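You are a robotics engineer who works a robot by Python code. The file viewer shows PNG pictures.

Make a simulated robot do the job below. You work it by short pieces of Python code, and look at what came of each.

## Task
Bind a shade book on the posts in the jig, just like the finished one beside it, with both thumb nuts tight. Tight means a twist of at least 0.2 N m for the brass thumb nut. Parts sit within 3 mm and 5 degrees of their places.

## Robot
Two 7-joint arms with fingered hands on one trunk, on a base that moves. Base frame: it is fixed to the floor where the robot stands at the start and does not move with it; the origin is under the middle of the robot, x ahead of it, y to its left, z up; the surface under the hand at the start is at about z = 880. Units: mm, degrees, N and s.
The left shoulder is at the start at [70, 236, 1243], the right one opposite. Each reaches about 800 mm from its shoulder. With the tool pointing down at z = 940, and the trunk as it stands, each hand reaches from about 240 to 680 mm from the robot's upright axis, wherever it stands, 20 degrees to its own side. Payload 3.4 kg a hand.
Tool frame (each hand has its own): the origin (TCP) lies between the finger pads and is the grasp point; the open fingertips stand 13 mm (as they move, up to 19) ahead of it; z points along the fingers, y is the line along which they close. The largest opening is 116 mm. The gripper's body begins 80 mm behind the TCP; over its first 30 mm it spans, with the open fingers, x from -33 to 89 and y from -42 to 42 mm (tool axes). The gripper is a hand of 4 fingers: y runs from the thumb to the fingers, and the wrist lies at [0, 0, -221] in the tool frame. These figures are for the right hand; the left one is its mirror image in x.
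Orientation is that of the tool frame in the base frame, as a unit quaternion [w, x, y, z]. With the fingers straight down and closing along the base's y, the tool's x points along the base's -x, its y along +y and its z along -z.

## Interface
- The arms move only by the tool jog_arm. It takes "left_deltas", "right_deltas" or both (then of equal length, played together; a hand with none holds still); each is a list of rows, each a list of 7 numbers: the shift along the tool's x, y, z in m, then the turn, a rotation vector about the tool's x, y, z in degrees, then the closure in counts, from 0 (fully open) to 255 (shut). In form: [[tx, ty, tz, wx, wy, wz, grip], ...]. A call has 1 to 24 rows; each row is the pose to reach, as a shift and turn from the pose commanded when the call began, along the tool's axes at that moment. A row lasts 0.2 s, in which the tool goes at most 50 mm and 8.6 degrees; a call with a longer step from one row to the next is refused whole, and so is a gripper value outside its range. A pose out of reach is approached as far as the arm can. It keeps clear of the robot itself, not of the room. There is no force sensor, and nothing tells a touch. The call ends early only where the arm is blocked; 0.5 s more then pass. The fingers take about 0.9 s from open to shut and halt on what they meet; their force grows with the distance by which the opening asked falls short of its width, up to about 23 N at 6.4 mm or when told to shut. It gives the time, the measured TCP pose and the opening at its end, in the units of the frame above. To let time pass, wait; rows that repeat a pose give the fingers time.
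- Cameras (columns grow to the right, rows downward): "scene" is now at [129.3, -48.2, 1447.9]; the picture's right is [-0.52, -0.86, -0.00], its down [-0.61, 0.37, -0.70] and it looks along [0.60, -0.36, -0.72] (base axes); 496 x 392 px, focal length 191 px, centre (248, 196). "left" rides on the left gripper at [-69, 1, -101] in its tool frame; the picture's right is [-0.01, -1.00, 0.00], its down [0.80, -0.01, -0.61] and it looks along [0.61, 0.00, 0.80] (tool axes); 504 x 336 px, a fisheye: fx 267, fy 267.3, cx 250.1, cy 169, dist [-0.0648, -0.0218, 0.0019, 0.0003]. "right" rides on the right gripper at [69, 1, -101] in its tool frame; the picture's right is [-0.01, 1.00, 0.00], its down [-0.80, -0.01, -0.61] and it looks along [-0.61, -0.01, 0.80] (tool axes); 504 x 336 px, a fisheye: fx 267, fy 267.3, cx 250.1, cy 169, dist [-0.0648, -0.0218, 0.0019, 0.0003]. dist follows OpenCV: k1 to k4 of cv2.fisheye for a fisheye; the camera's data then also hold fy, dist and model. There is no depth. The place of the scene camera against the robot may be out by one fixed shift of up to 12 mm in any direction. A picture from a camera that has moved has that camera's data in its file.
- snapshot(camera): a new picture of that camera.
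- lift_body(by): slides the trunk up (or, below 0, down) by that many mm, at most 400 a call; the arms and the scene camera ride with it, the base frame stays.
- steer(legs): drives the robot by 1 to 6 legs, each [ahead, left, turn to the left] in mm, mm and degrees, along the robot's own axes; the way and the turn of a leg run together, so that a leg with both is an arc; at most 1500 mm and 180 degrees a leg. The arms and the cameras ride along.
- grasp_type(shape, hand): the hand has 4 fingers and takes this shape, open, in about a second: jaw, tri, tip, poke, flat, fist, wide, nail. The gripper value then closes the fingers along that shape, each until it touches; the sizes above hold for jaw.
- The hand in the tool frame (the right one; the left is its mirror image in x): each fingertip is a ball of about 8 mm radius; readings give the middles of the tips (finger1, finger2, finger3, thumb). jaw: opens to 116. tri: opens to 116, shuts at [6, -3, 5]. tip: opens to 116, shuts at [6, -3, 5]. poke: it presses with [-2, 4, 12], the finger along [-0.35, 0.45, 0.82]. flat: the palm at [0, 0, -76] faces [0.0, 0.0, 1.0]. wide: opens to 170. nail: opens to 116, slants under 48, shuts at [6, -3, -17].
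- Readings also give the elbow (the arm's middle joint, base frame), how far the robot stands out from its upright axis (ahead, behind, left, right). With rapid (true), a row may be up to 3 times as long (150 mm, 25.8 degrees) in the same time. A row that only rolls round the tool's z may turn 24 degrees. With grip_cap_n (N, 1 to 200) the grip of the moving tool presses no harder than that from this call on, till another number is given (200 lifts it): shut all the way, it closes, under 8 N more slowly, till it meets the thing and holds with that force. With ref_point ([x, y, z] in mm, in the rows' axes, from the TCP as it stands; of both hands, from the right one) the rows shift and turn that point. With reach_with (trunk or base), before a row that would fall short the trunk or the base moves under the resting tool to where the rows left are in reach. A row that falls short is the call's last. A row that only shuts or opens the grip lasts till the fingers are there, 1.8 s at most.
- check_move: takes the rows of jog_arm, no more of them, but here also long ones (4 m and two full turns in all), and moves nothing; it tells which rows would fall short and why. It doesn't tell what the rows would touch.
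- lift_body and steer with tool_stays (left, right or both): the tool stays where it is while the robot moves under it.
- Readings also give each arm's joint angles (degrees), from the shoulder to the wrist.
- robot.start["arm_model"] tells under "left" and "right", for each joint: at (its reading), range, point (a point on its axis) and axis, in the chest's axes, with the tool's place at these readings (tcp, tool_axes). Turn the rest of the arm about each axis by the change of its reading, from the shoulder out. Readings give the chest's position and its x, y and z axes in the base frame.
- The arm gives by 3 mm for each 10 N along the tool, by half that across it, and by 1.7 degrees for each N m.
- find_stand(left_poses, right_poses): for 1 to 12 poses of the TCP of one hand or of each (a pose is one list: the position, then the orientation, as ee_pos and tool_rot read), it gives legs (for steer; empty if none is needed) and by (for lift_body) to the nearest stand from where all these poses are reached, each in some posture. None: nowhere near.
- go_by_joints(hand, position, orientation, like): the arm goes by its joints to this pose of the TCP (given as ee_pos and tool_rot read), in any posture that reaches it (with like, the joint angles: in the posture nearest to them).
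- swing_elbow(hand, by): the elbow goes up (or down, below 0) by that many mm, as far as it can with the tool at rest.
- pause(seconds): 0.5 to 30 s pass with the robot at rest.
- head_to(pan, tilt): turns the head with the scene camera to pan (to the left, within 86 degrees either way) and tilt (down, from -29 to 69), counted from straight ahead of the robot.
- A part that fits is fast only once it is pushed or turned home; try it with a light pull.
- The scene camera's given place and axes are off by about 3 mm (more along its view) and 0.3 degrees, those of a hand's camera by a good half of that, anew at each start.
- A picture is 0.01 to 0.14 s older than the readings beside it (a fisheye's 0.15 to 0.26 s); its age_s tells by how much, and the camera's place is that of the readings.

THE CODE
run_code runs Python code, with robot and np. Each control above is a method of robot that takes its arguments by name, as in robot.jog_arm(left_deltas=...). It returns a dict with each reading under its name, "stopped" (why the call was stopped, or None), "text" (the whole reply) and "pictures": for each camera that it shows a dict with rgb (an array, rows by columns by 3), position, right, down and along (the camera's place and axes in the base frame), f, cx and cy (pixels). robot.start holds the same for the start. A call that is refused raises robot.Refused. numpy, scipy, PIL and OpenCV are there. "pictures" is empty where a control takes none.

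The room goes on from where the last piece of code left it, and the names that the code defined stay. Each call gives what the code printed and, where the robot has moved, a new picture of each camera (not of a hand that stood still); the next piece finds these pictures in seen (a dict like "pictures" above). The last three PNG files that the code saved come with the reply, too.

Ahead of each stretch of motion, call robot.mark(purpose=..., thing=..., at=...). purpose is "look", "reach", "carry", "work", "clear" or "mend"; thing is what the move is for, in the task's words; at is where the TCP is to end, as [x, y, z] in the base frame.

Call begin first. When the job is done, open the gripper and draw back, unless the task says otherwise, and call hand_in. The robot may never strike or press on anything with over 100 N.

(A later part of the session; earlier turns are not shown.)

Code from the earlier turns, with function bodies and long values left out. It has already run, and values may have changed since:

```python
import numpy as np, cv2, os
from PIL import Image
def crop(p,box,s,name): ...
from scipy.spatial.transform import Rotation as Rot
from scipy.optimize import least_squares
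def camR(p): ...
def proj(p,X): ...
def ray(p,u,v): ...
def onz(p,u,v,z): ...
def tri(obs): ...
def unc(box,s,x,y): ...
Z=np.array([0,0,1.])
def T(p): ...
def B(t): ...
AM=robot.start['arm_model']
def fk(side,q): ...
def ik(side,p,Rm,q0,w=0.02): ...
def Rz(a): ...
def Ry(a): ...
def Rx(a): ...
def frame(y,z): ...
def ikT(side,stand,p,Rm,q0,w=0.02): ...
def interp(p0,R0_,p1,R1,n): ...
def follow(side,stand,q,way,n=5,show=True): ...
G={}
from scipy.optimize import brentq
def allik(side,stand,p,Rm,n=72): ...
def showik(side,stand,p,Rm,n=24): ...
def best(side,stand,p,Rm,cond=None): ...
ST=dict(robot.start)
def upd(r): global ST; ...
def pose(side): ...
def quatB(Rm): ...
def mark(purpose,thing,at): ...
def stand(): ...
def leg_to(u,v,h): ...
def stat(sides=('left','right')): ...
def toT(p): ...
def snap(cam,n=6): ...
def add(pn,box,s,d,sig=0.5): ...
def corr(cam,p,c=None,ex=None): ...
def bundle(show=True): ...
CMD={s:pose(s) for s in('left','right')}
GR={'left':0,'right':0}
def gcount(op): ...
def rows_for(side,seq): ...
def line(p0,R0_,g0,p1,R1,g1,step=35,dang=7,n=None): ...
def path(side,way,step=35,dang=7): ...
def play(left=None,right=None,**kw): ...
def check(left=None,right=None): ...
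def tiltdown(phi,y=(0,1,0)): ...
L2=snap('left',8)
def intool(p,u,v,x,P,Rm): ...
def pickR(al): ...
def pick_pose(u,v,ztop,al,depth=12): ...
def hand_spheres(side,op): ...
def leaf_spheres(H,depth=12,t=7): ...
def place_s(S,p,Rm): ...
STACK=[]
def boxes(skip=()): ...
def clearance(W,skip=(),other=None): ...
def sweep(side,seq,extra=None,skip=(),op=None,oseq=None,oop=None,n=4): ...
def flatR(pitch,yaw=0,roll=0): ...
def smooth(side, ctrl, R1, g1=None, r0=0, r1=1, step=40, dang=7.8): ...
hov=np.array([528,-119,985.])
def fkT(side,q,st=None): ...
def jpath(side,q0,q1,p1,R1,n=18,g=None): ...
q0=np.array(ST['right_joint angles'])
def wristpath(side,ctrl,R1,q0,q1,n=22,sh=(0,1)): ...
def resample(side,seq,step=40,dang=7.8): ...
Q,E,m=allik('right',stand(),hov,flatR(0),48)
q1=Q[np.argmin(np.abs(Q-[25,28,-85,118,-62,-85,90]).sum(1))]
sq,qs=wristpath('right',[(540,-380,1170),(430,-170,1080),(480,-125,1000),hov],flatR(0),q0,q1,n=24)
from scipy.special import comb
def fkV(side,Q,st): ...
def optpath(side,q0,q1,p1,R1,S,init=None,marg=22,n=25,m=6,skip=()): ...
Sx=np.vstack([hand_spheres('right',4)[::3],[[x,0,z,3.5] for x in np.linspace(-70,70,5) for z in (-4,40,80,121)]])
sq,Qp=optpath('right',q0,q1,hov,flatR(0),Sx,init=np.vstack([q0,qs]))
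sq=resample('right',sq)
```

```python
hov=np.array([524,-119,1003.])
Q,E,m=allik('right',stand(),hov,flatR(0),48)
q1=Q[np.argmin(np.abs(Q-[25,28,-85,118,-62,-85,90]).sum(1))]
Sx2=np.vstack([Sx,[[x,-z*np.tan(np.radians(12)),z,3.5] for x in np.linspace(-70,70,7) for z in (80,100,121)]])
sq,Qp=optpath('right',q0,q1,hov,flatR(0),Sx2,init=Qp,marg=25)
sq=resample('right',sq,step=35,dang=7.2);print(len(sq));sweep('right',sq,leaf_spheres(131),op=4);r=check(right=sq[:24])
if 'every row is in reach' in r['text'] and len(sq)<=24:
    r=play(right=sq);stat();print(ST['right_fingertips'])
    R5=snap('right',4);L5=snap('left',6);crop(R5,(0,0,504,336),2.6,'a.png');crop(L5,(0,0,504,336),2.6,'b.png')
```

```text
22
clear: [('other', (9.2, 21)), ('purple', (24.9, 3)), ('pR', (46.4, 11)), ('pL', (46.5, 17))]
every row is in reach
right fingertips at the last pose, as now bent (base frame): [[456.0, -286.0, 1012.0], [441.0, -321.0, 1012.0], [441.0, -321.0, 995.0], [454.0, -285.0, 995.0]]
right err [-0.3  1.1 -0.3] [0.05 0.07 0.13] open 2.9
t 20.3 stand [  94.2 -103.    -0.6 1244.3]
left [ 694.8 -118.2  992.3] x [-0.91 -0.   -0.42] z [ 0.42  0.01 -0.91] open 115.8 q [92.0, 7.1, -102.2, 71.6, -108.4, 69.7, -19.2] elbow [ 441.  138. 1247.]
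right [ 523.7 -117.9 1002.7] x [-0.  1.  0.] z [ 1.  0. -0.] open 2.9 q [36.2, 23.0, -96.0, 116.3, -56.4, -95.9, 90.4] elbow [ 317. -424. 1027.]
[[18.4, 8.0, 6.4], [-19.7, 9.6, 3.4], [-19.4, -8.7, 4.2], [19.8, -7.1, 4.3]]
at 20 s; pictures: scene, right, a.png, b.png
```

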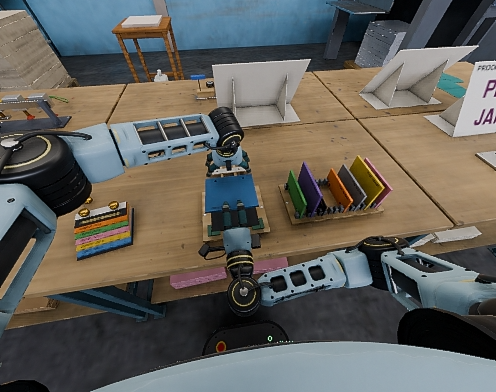

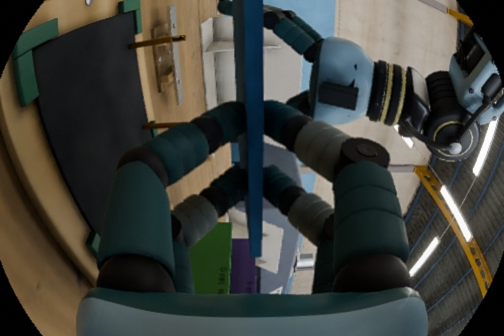

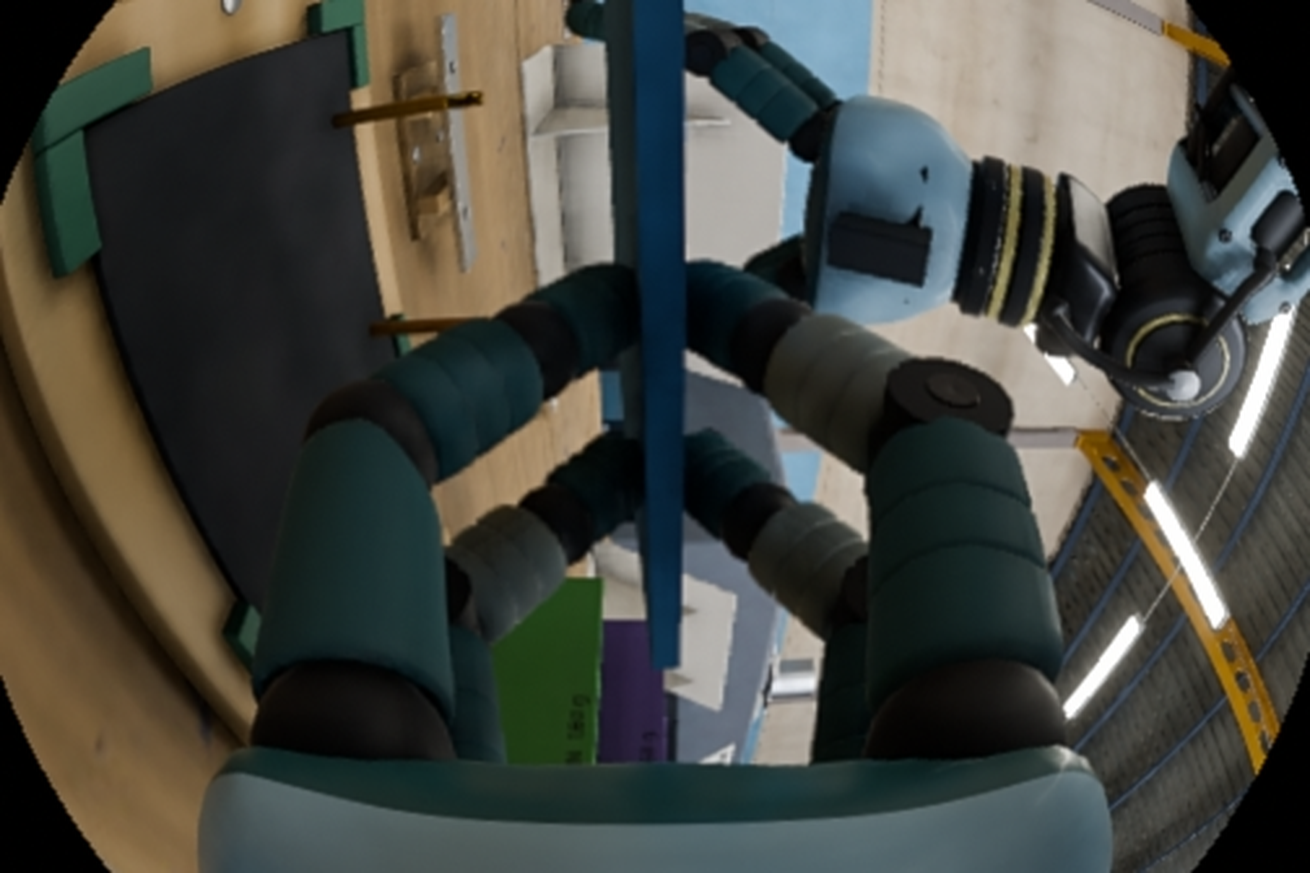

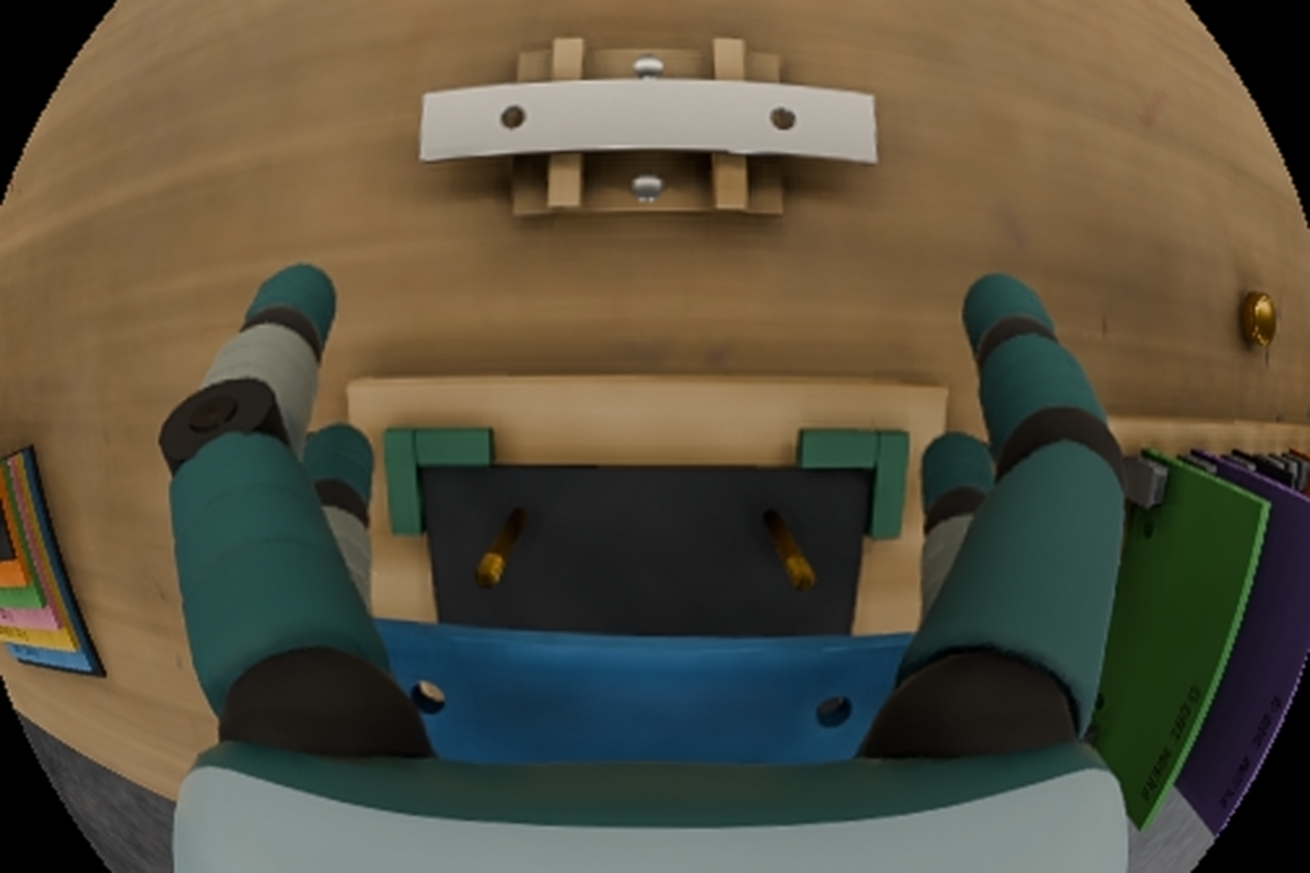

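```python
from PIL import ImageDraw
LREF=corr('left',L2)
def gray(p): return cv2.cvtColor(p['rgb'],cv2.COLOR_RGB2GRAY)
REFPTS=[((318/7+150,252/7+10),901),((1048/7+150,254/7+10),901),((161,37),901),((335,37),901),((160,62),901),((336,62),901),((247,72),887),((247,26),887),((133,147),890),((363,150),890),((146,166),897),((187,166),897),((306,167),897),((348,167),897),((483,122),888)]
def relocL(p,ref=None,pts=None,show=False):
    ref=ref or LREF;pts=pts or REFPTS
    uv=np.array([a for a,z in pts],np.float32);X=np.array([onz(ref,*a,z) for a,z in pts])
    c0=corr('left',p);g=proj(c0,X).astype(np.float32)
    a=gray(ref);b=gray(p);b=np.clip(b.astype(float)*a[5:140,130:370].mean()/b[5:140,130:370].mean(),0,255).astype(np.uint8)
    n,stt,er=cv2.calcOpticalFlowPyrLK(a,b,uv,g.copy(),winSize=(13,13),maxLevel=1,flags=cv2.OPTFLOW_USE_INITIAL_FLOW,criteria=(3,50,0.001))
    k=(stt.ravel()==1)&(er.ravel()<14)
    f=lambda x:np.r_[((proj(corr('left',p,None,x),X[k])-n[k])/0.12).ravel(),x/np.array([2,2,2,.25,.25,.25])]
    r=least_squares(f,np.zeros(6),loss='soft_l1')
    if show: print('reloc',k.sum(),r.x.round(2),'rms px',(0.12*np.sqrt(np.mean(r.fun[:-6]**2))).round(2))
    return corr('left',p,None,r.x)
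def circ(c,r,Rm=np.eye(3),n=24):
    t=np.linspace(0,2*np.pi,n+1);return np.array(c)+r*np.c_[np.cos(t),np.sin(t),0*t]@Rm.T
def over(p,box,s,name,polys=(),gain=1,gam=1):
    a=(255*np.clip(p['rgb']/255*gain,0,1)**gam).astype(np.uint8)
    im=Image.fromarray(a).crop(box);im=im.resize((int(im.width*s),int(im.height*s)),Image.BICUBIC);d=ImageDraw.Draw(im)
    for P,col in polys:
        uv=(proj(p,P)+.5-np.array(box[:2]))*s
        if len(uv)==1: x,y=uv[0];d.line([(x-4,y),(x+4,y)],fill=col);d.line([(x,y-4),(x,y+4)],fill=col)
        else: d.line([tuple(x) for x in uv],fill=col,width=1)
    if name: im.save(name)
    return im
def side_by(ims,name):
    W=sum(i.width for i in ims);H=max(i.height for i in ims);o=Image.new('RGB',(W,H));x=0
    for i in ims: o.paste(i,(x,0));x+=i.width
    o.save(name)
PL=np.array([642.0,-76.9,949.3]);PR=np.array([642.9,-160.9,949.3])
def postpolys(): return [(circ([*P[:2],z],r),c) for P in(PL,PR) for z,r,c in((P[2],2.0,'red'),(P[2]-3,3,'cyan'),(895.2,2.5,'red'))]
L5c=relocL(L5,show=True)
side_by([over(L5c,(175,188,215,236),16,None,postpolys(),gain=1.5,gam=.7),over(L5c,(284,188,324,236),16,None,postpolys(),gain=1.5,gam=.7)],'a.png')
side_by([over(L5c,(150,235,190,285),16,None,gain=1.5,gam=.7),over(L5c,(300,235,340,285),16,None,gain=1.5,gam=.7)],'b.png')
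R5c=corr('right',R5);over(R5c,(120,20,270,140),8,'c.png',postpolys(),gain=1.3,gam=.7)
```

```text
reloc 15 [-0.41  1.09  0.24 -0.13 -0.01  0.05] rms px 0.42
at 20 s; pictures: a.png, b.png, c.png
```

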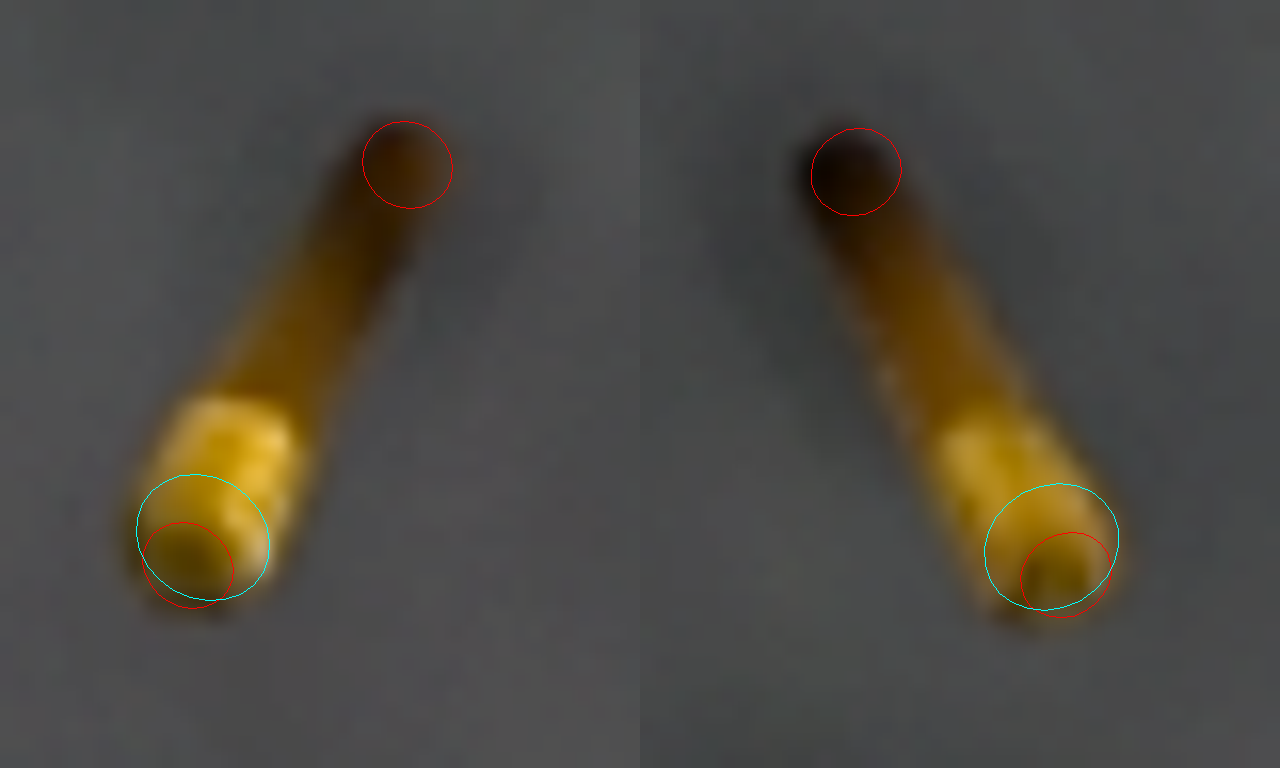

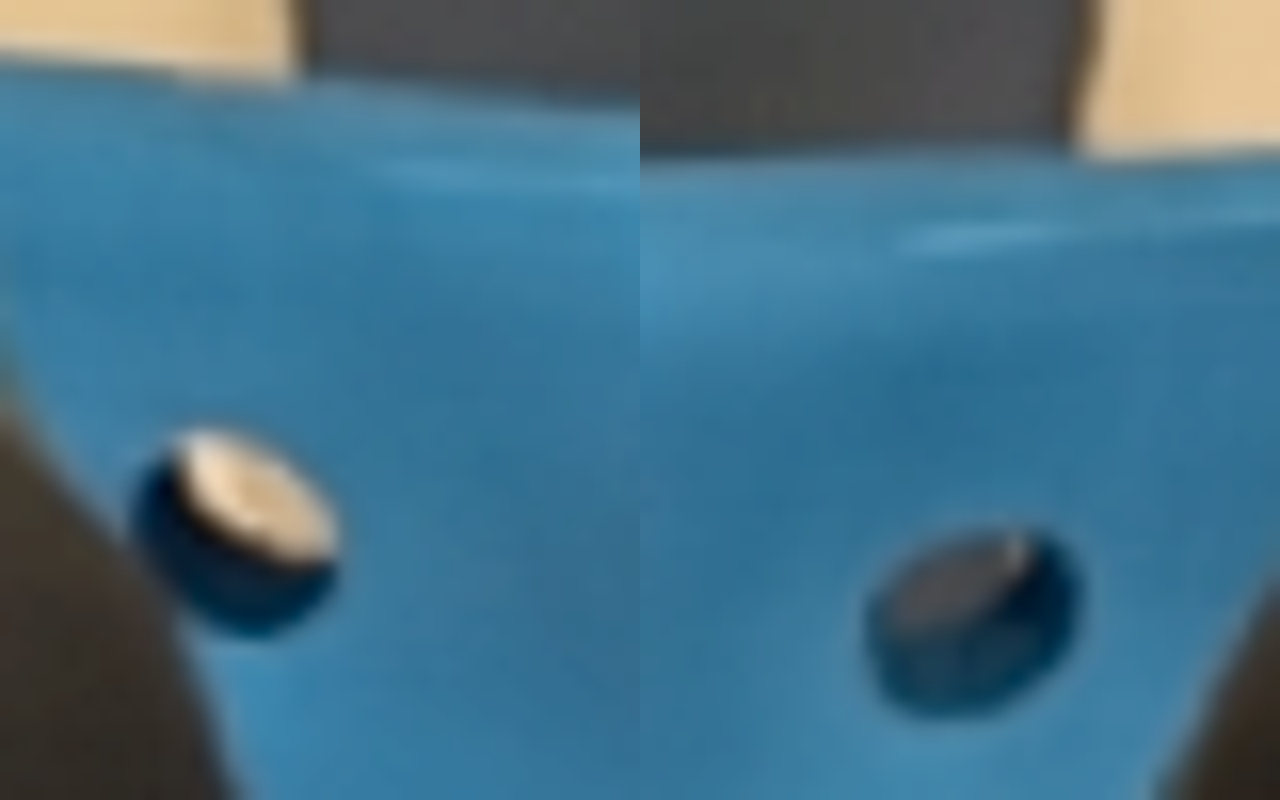

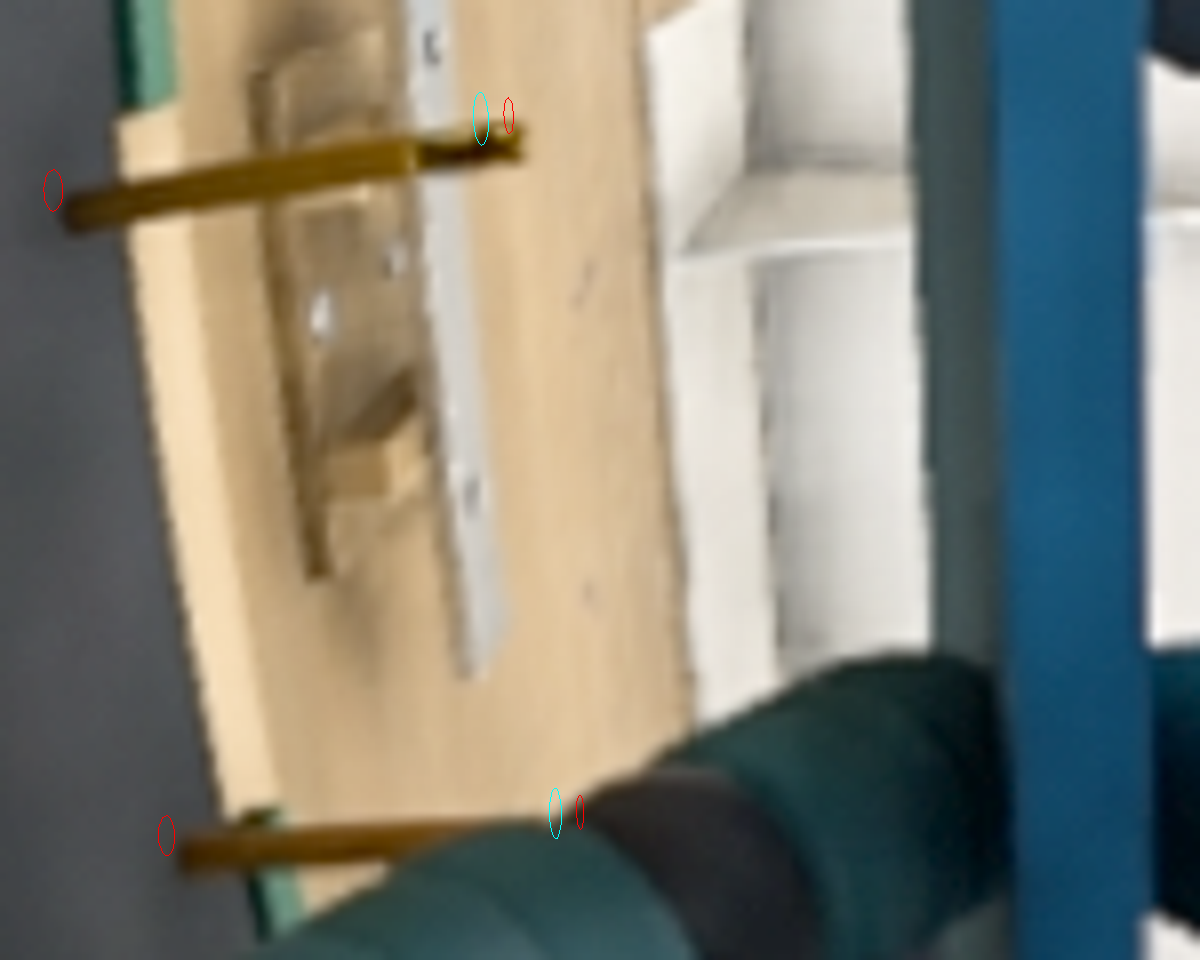

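```python
def holes(p,uvL,uvR,dz=0,sp=84.0):
    z=brentq(lambda z:np.linalg.norm(onz(p,*uvL,z+dz/2)-onz(p,*uvR,z-dz/2))-sp,885,1060)
    return onz(p,*uvL,z+dz/2),onz(p,*uvR,z-dz/2)
hl,hr=holes(L5c,unc((150,235),16,235,535),unc((300,235),16,333,623));print(hl,hr)
side_by([over(L5c,(150,235,190,285),16,None,[(circ(hl,3.6),'red'),(circ(hl-[0,0,7],3.6),'yellow')],gain=1.5,gam=.7),over(L5c,(300,235,340,285),16,None,[(circ(hr,3.6),'red'),(circ(hr-[0,0,7],3.6),'yellow')],gain=1.5,gam=.7)],'b.png')
print('far edge top',onz(L5c,*unc((150,235),16,500,175),hl[2]),onz(L5c,*unc((300,235),16,350,238),hl[2]))
pr,Rr=pose('right')
for xy,zz in [((910,50),124),((925,400),124),((992,50),-7),((1143,50),-7),((1003,500),-7),((1143,500),-7)]:
    d=Rr.T@ray(R5c,*unc((120,20),8,*xy));o=Rr.T@(R5c['position']-pr);print(o+d*(zz-o[2])/d[2])
```

```text
[635.15 -74.   996.46] [ 633.57 -157.99  996.46]
far edge top [650.47 -85.14 996.46] [ 649.07 -156.31  996.46]
[ 44.06 -11.88 124.  ]
[  3.94 -11.32 124.  ]
[57.71 -0.07 -7.  ]
[57.69  6.35 -7.  ]
[36.2   0.08 -7.  ]
[36.16  6.44 -7.  ]
at 20 s; pictures: b.png
```

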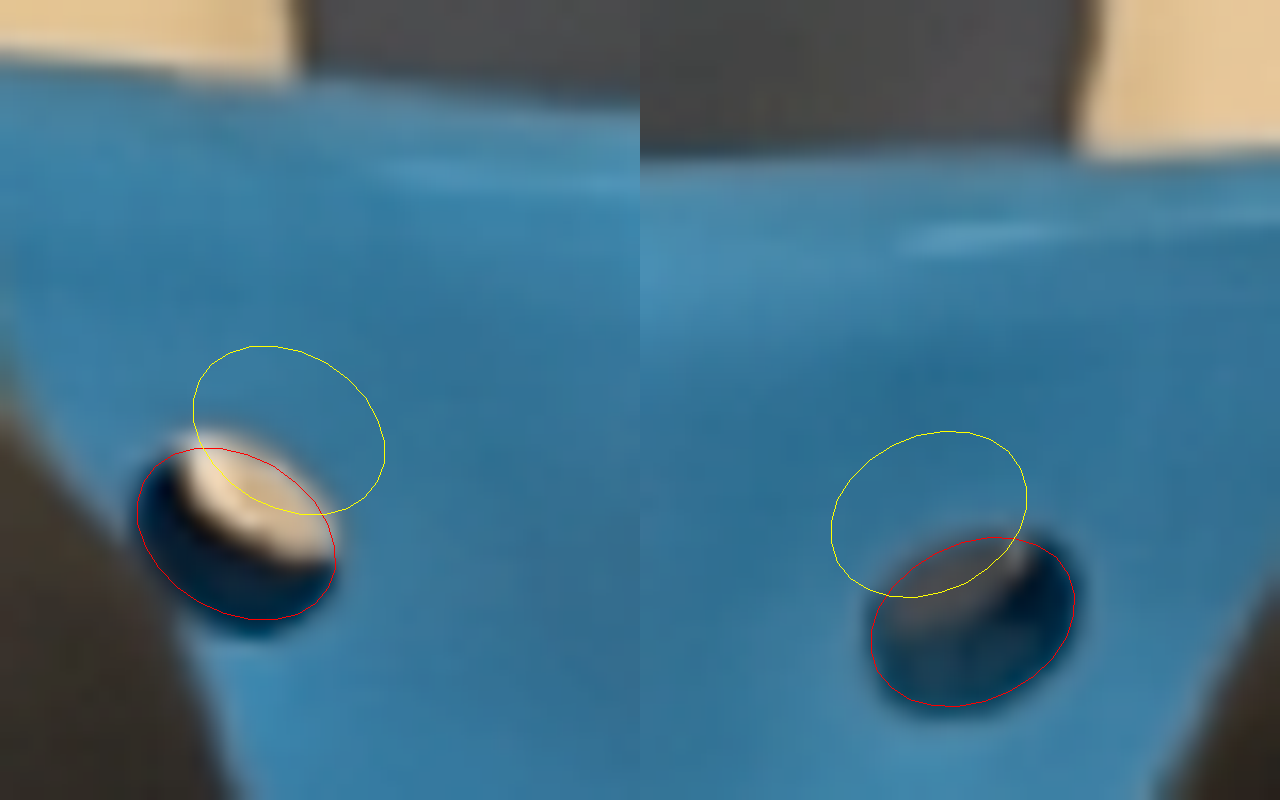

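```python
PM=(PL+PR)/2;PYAW=np.degrees(np.arctan2(-(PL-PR)[0],(PL-PR)[1]))
def align(side,hl,hr,beta,dpitch,zmid,t=6.7,du=0.2):
    p,Rm=CMD[side];n=Ry(beta)@Z;m=(hl+hr)/2-t/2*n
    yaw=np.degrees(np.arctan2(-(hl-hr)[0],(hl-hr)[1]));D=Rz(PYAW)@Ry(dpitch)@Rz(-yaw)
    tgt=np.array([PM[0]+du,PM[1],zmid]);print('hole mid',m.round(2),'off',(m-tgt).round(2),'yaw err',round(yaw-PYAW,2))
    return tgt+D@(p-m),D@Rm
p1,R1_=align('right',hl,hr,5,5,949.3+3.5+7);print(p1)
mark('carry','blue leaf',p1-[0,0,35])
sq=path('right',[(p1,R1_)],step=15,dang=4);sweep('right',sq,leaf_spheres(131),op=4)
r=play(right=sq);stat(['right'])
L6=snap('left',6);L6c=relocL(L6,show=True)
def holeview(pc,z,name,gain=1.5,gam=.7,extra=()):
    ims=[];bx=[]
    for P in(PL,PR):
        u,v=proj(pc,[P[0],P[1],z])[0];b=(int(u)-18,int(v)-18,int(u)+18,int(v)+18);bx.append(b)
        ims.append(over(pc,b,18,None,[(circ([P[0],P[1],z],4),'red'),(circ(P,3),'cyan')]+list(extra),gain=gain,gam=gam))
    side_by(ims,name);return bx
bx=holeview(L6c,963,'a.png');print(bx)
R6=snap('right',4);over(R6,(120,0,330,200),5,'b.png',gain=1.3,gam=.7);crop(L6,(0,0,504,336),2,'c.png')
```

```text
hole mid [ 634.07 -116.    993.12] off [-8.58  2.9  33.32] yaw err -1.69
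[ 534.   -125.13  979.23]
clear: [('other', (10.1, 0)), ('pR', (16.0, 1)), ('pL', (16.2, 1)), ('cover', (40.4, 1))]
right err [ 0.5  0.9 -0.3] [0.28 0.19 0.11] open 2.9
t 21.2 stand [  94.3 -103.    -0.6 1244.3]
right [ 534.5 -124.2  978.9] x [-0.03  1.    0.01] z [ 0.99  0.03 -0.09] open 2.9 q [35.7, 25.8, -94.3, 116.5, -51.2, -91.2, 92.1] elbow [ 312. -433. 1035.]
reloc 15 [ 0.02  0.97  0.06 -0.13  0.07  0.03] rms px 0.35
[(163, 213, 199, 249), (296, 214, 332, 250)]
at 21 s; pictures: scene, right, a.png, b.png, c.png
```

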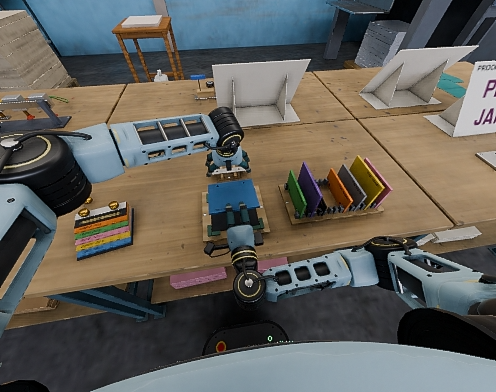

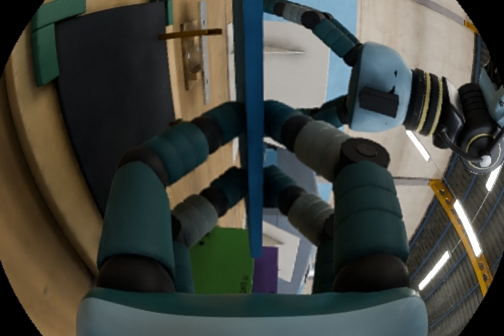

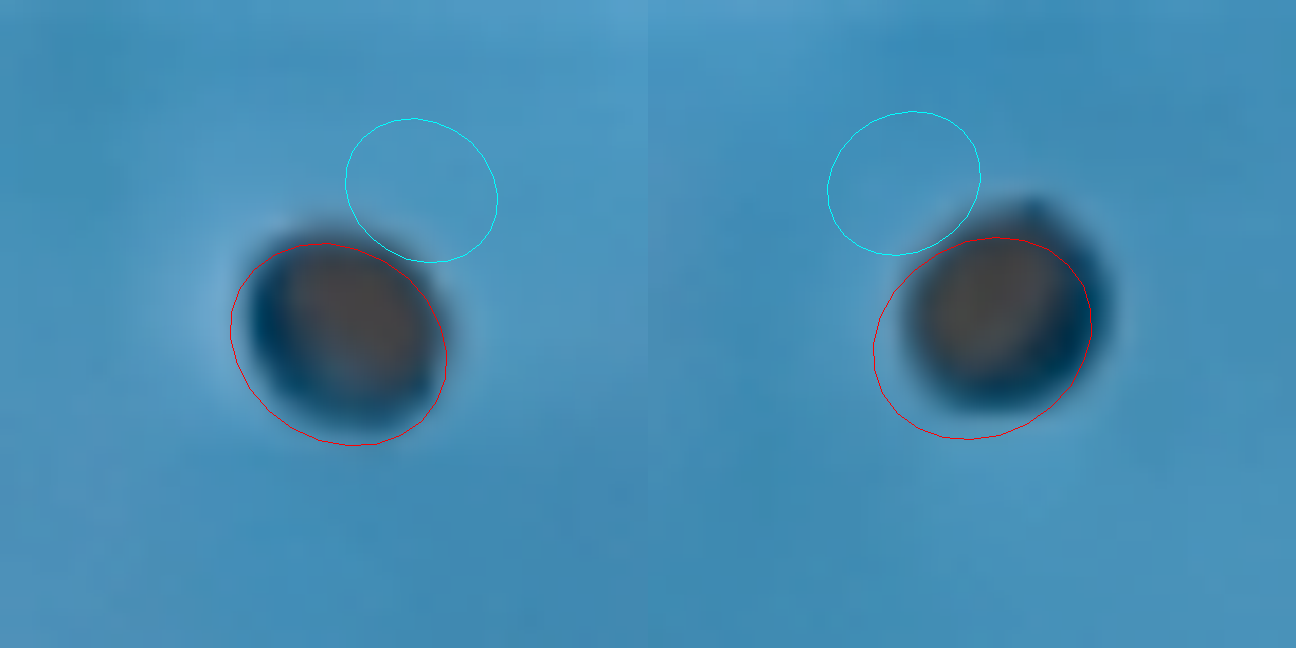

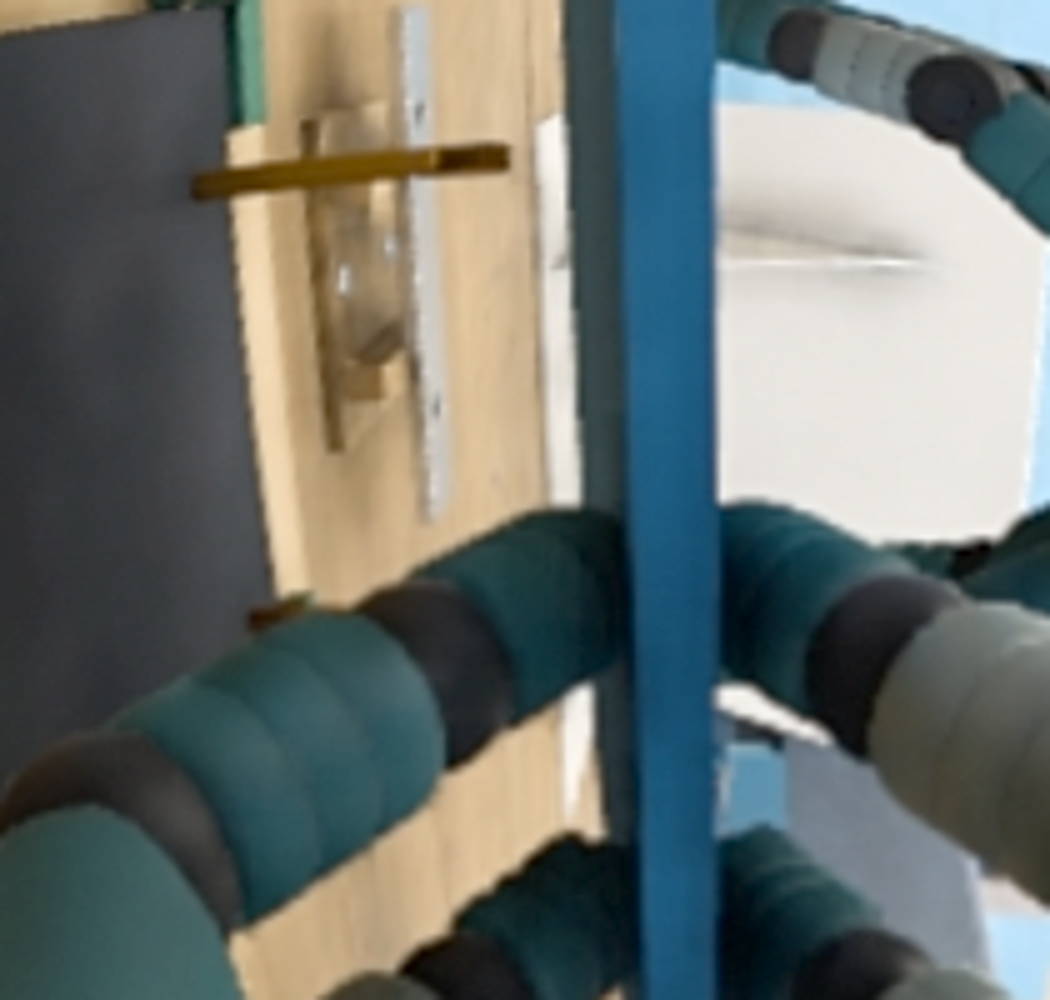

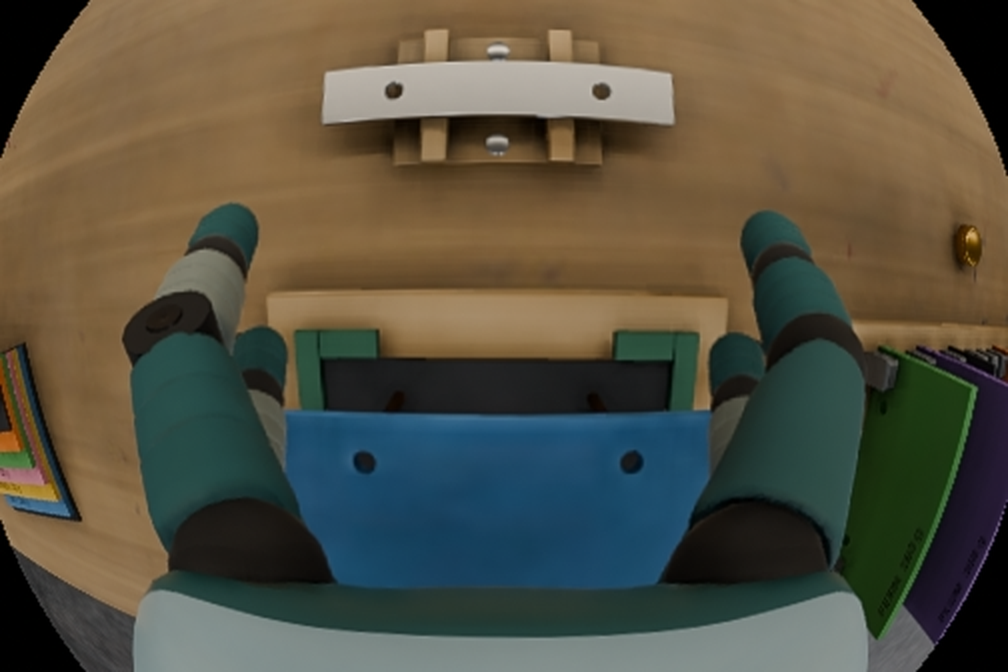

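```python
hl,hr=holes(L6c,unc(bx[0],18,348,330),unc(bx[1],18,360,311));print(hl,hr)
R6c=corr('right',R6);pr,Rr=pose('right')
def toolz(pc,uv,zz,P,Rm):
    d=Rm.T@ray(pc,*uv);o=Rm.T@(pc['position']-P);return o+d*(zz-o[2])/d[2]
zt=(Rr.T@(PL-pr));print('post tip in tool',zt)
for nm,xy,zz in [('tip',(509,156),zt[2]),('thread start',(437,160),zt[2]+1),('base',(195,186),zt[2]+5),('far edge',(567,156),126),('near under',(620,156),-6),('near top',(718,156),-6)]:
    print(nm,toolz(R6c,unc((120,0),5,*xy),zz,pr,Rr))
print('holes in tool',Rr.T@(hl-pr),Rr.T@(hr-pr))
```

```text
[642.96 -77.53 963.65] [ 644.3  -161.52  963.65]
post tip in tool [ 43.75 -19.93 111.2 ]
tip [ 43.08 -21.14 111.2 ]
thread start [ 43.09 -32.78 112.2 ]
base [ 43.05 -75.36 116.2 ]
far edge [ 40.83 -13.   126.  ]
near under [56.74 -0.53 -6.  ]
near top [56.7   6.32 -6.  ]
holes in tool [ 43.18  -5.55 110.84] [-40.81  -5.11 109.5 ]
at 21 s; pictures: none, as the robot has not moved
```

```python
p1,R1_=align('right',hl,hr,10.3,0,956)
sq=path('right',[(p1,R1_,None,5),(p1-[0,0,18],R1_,None,4.5)]);sweep('right',sq,op=4)
r=play(right=sq);stat(['right'])
L7=snap('left',6);L7c=relocL(L7,show=True);bx=holeview(L7c,941.5,'a.png')
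R7=snap('right',4);over(R7,(120,0,330,200),5,'b.png',gain=1.3,gam=.7)
```

```text
hole mid [ 643.03 -119.53  960.35] off [ 0.38 -0.63  4.35] yaw err 0.3
clear: [('jig', (18.8, 4)), ('cover', (21.7, 4)), ('table', (29.3, 4)), ('pR', (94.6, 4))]
right err [-0.1  0.7 -1.1] [ 0.15 -0.12 -0.01] open 2.6
t 22.7 stand [  94.3 -103.    -0.6 1244.6]
right [ 533.5 -123.3  955.8] x [-0.02  1.    0.  ] z [ 1.    0.02 -0.09] open 2.6 q [35.0, 24.5, -96.1, 111.9, -52.7, -91.1, 95.6] elbow [ 309. -429. 1029.]
reloc 15 [-0.28  1.09  0.48 -0.16  0.06  0.06] rms px 0.4
at 23 s; pictures: scene, right, a.png, b.png
```

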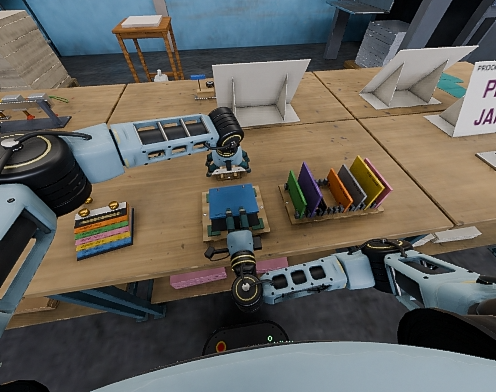

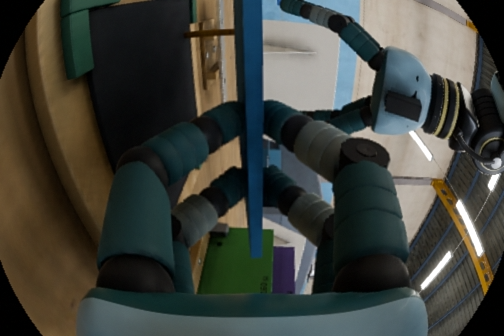

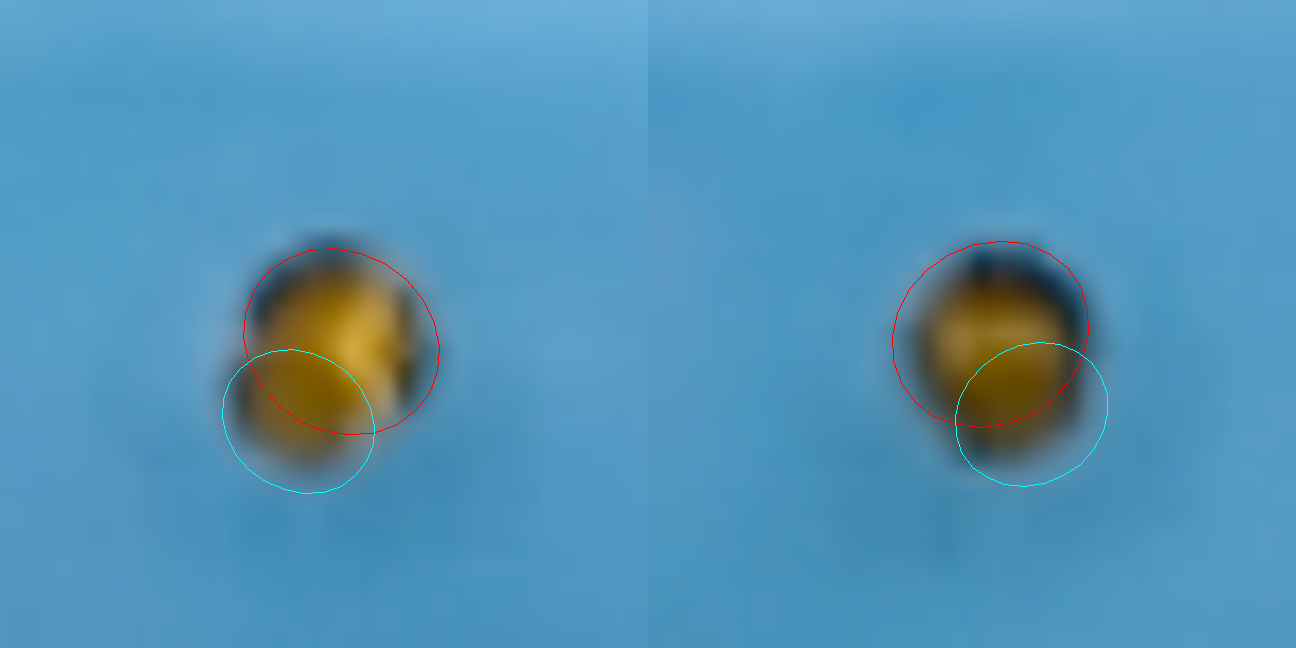

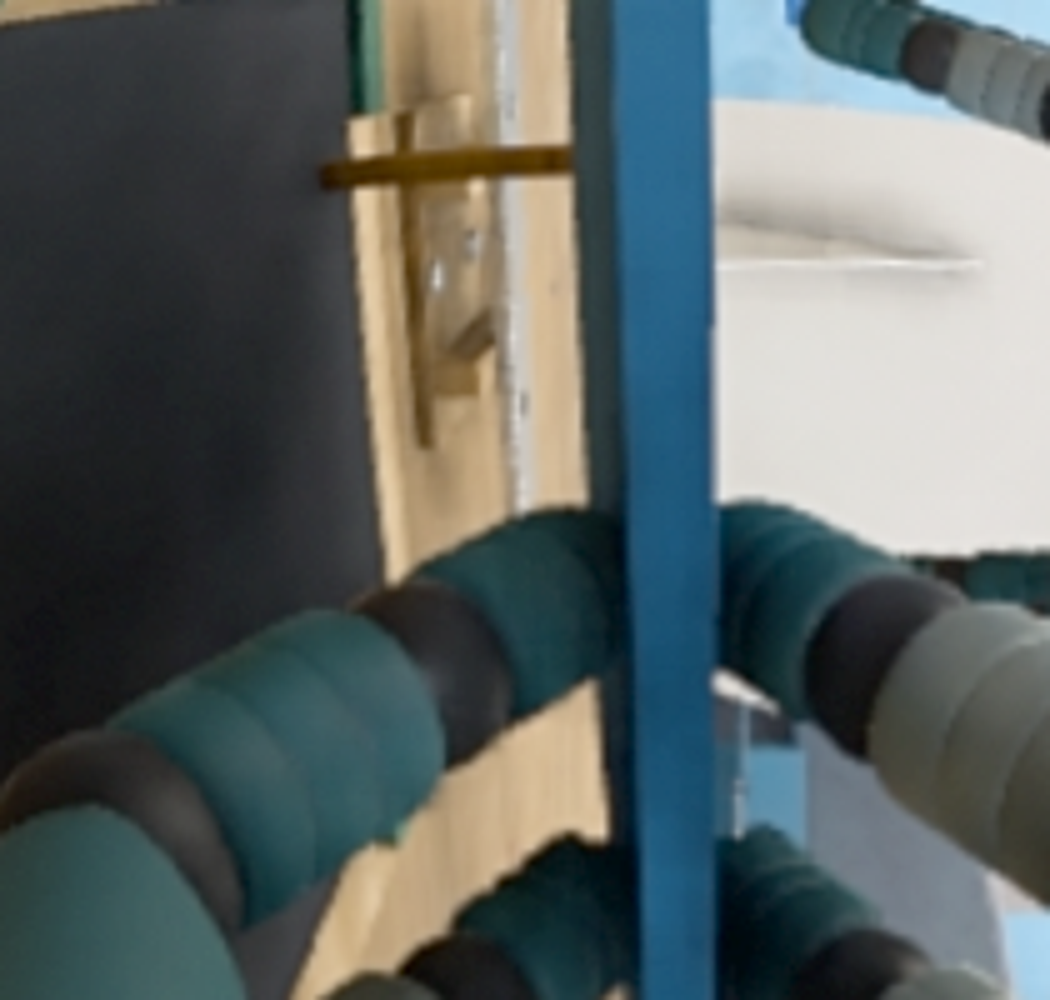

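```python
def tippose(tipc,Rm,op):  # TCP so that the lower tips' middle is at tipc
    return np.array(tipc,float)-Rm@np.array([0,-(op/2+8),5.])
p0,R0c=CMD['right'];vv=p0[1];yw=np.degrees(np.arctan2(R0c[1,2],R0c[0,2]))
g=gcount(17)
Ra=flatR(20,yw);Rb=flatR(36,yw)
way=[(p0-[0,0,11],None,None,5.5)]
sq=path('right',way);sq.append((sq[-1][0],sq[-1][1],g))
a=tippose((535,vv,917),Ra,17);b=tippose((533,vv,907.5),Rb,17);c=tippose((510,vv,906.5),Rb,17)
sq+=line(sq[-1][0],sq[-1][1],g,a,Ra,g,n=3)+line(a,Ra,g,b,Rb,g,n=3)+line(b,Rb,g,c,Rb,g,n=4)
sweep('right',sq[:2],op=4);sweep('right',sq[2:],op=17);r=check(right=sq)
if 'every row is in reach' in r['text']:
    mark('carry','blue leaf',b)
    r=play(right=sq[:9]);stat(['right'])
    L8=snap('left',4);crop(L8,(100,130,400,300),4,'a.png');R8=snap('right',4);over(R8,(0,0,504,336),2.4,'b.png',gain=1.3,gam=.7)
```

```text
clear: [('jig', (7.8, 1)), ('cover', (13.9, 1)), ('table', (18.3, 1)), ('pR', (93.4, 1))]
clear: [('cover', (3.3, 9)), ('jig', (3.8, 2)), ('table', (14.3, 2)), ('pR', (80.5, 6))]
every row is in reach
right fingertips at the last pose, as now bent (base frame): [[450.0, -288.0, 926.0], [436.0, -324.0, 928.0], [427.0, -321.0, 914.0], [440.0, -285.0, 914.0]]
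right err [ 0.8 -2.1 -0.4] [ 0.15  0.2  -0.11] open 14.8
t 25.5 stand [  94.2 -103.    -0.6 1244.7]
right [ 539.4 -125.9  923.4] x [-0.02  1.    0.  ] z [ 0.81  0.02 -0.59] open 14.8 q [35.3, 24.7, -81.0, 118.7, -14.6, -90.0, 80.3] elbow [ 315. -431. 1033.]
at 26 s; pictures: scene, right, a.png, b.png
```

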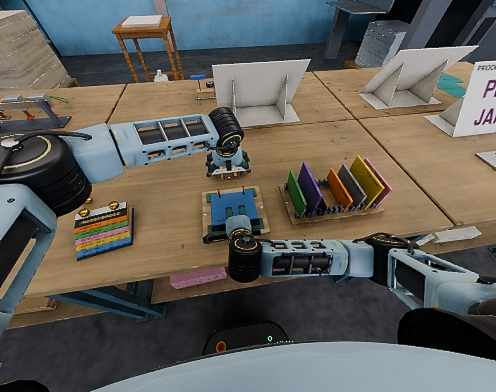

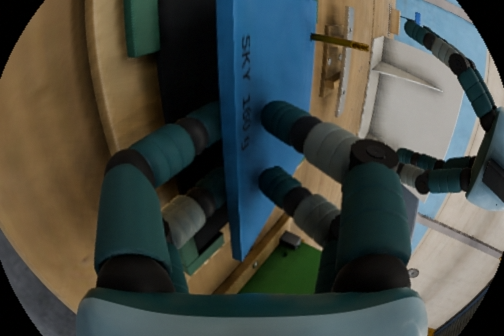

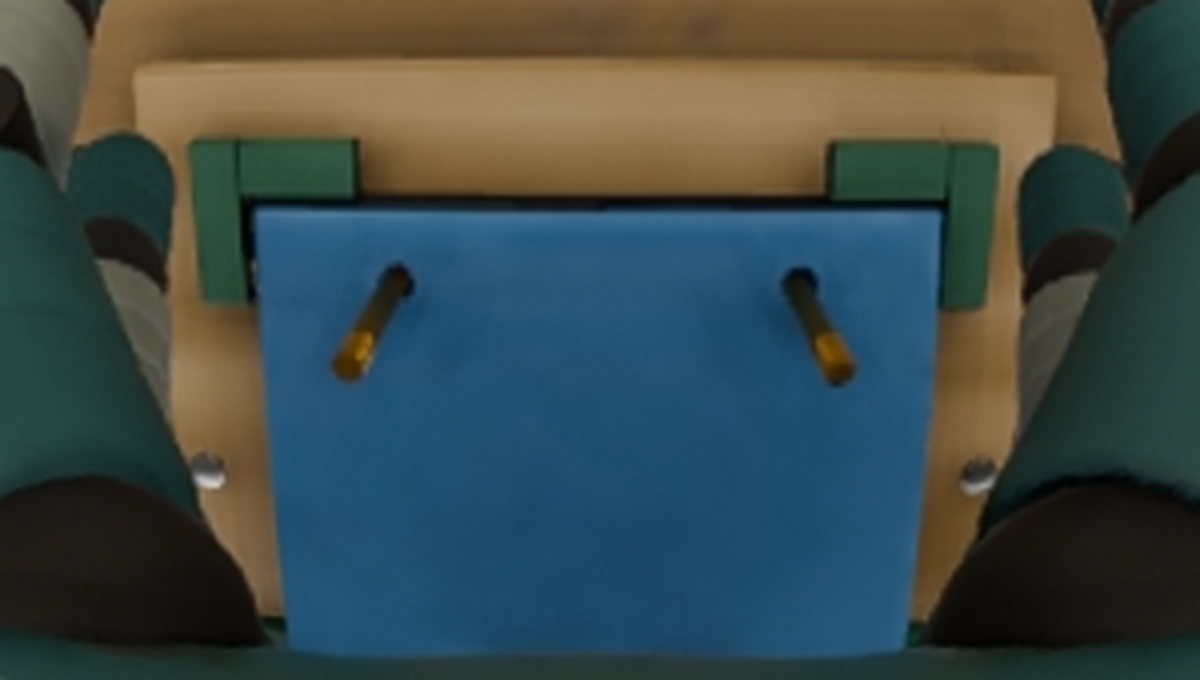

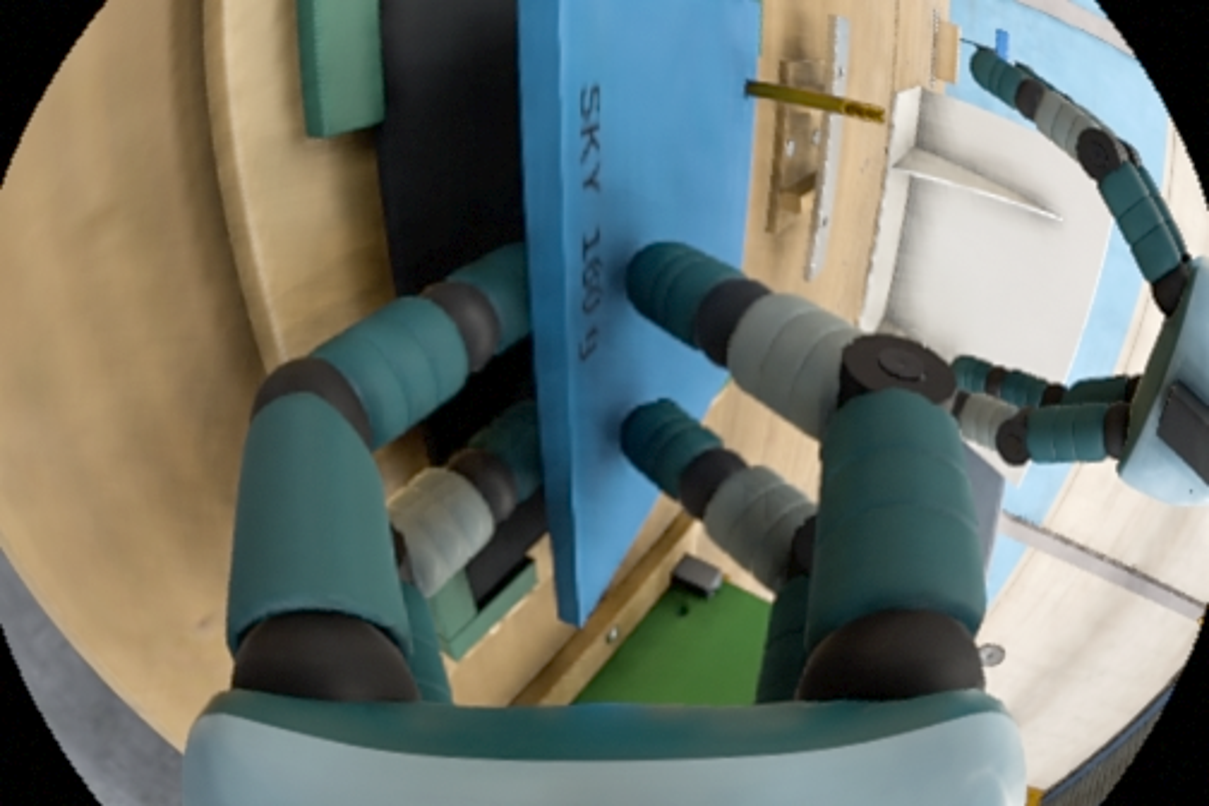

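```python
mark('clear','blue leaf',c)
r=play(right=sq[9:]);STACK.append((131,6.7,902))
R9=snap('right',4);over(R9,(0,0,504,336),2.4,'b.png',gain=1.3,gam=.7)
def nearest(side,p,Rm,qref,st=None,n=72):
    Q,E,m=allik(side,st or stand(),p,Rm,n);return Q[np.argmin((np.abs(Q-qref)*[1,1,1,1,1,1,1]).sum(1)-0.5*np.minimum(m,20))]
def plan_to_rack(v,ztop,al,op,qref=(105,58,-112,80,98,-85,-75),up=32):
    pp,Rp=pick_pose(596.5,v,ztop,al);pre=pp+[0,0,up]
    q0=np.array(ST['right_joint angles']);q1=nearest('right',pre,Rp,qref);print(q0,q1)
    geo=smooth('right',[CMD['right'][0]+[-40,-30,110],(pre[0]-60,pre[1]+30,1130),pre],Rp,r1=0.9)
    qs=[q0]
    for p,Rm,_ in geo: qs.append(ikT('right',stand(),p,Rm,qs[-1],0.1)[0])
    qs=np.array(qs);qs=np.array([np.interp(np.linspace(0,1,25),np.linspace(0,1,len(qs)),qs[:,j]) for j in range(7)]).T;print(qs[-1].round(0))
    sq,Qp=optpath('right',q0,q1,pre,Rp,hand_spheres('right',op)[::2],init=qs,marg=25)
    for s,q in list(zip(sq,Qp[1:]))[1::4]: print(s[0].round(0),s[1][:,2],q.round(0))
    sq=resample('right',sq,step=42,dang=8);g0=GR['right'];n=len(sq)
    sq=[(p,Rm,g0+(gcount(op)-g0)*np.clip((i-2)/4,0,1)) for i,(p,Rm,_) in enumerate(sq)]
    print(n);sweep('right',sq);return sq,pp,Rp
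sq,pp,Rp=plan_to_rack(-557,1007,0,24);r=check(right=sq[:24])
```

```text
right err [ 0.3 -1.4 -0.5] [ 0.24  0.14 -0.07] open 15.6
[ 34.3  25.3 -83.7 122.  -16.8 -93.1  81.8] [ 103.07   65.81 -106.57   76.45   96.26  -86.78  -80.91]
[  67.   63.  -56.   77.   77. -101.  -82.]
[ 524. -152.  945.] [ 0.75  0.05 -0.66] [ 41.  33. -80. 129.  -2. -92.  73.]
[ 547. -212.  979.] [ 0.62  0.07 -0.78] [ 53.  47. -74. 133.  27. -86.  53.]
[ 565. -275. 1018.] [ 0.47  0.06 -0.88] [ 68.  58. -72. 129.  55. -82.  27.]
[ 579. -345. 1048.] [ 0.32  0.05 -0.94] [ 80.  66. -77. 118.  76. -82.  -3.]
[ 589. -428. 1049.] [ 0.18  0.04 -0.98] [ 91.  69. -87. 104.  87. -84. -35.]
[ 595. -514. 1037.] [ 0.05  0.02 -1.  ] [  99.   68. -100.   86.   94.  -86.  -66.]
13
clear: [('st0', (9.7, 0)), ('cover', (10.5, 0)), ('yellow', (13.1, 12)), ('jig', (14.1, 0))]
every row is in reach
right fingertips at the last pose, as now bent (base frame): [[341.0, -713.0, 1027.0], [376.0, -727.0, 1027.0], [364.0, -759.0, 1027.0], [328.0, -745.0, 1027.0]]
at 27 s; pictures: scene, right, b.png
```

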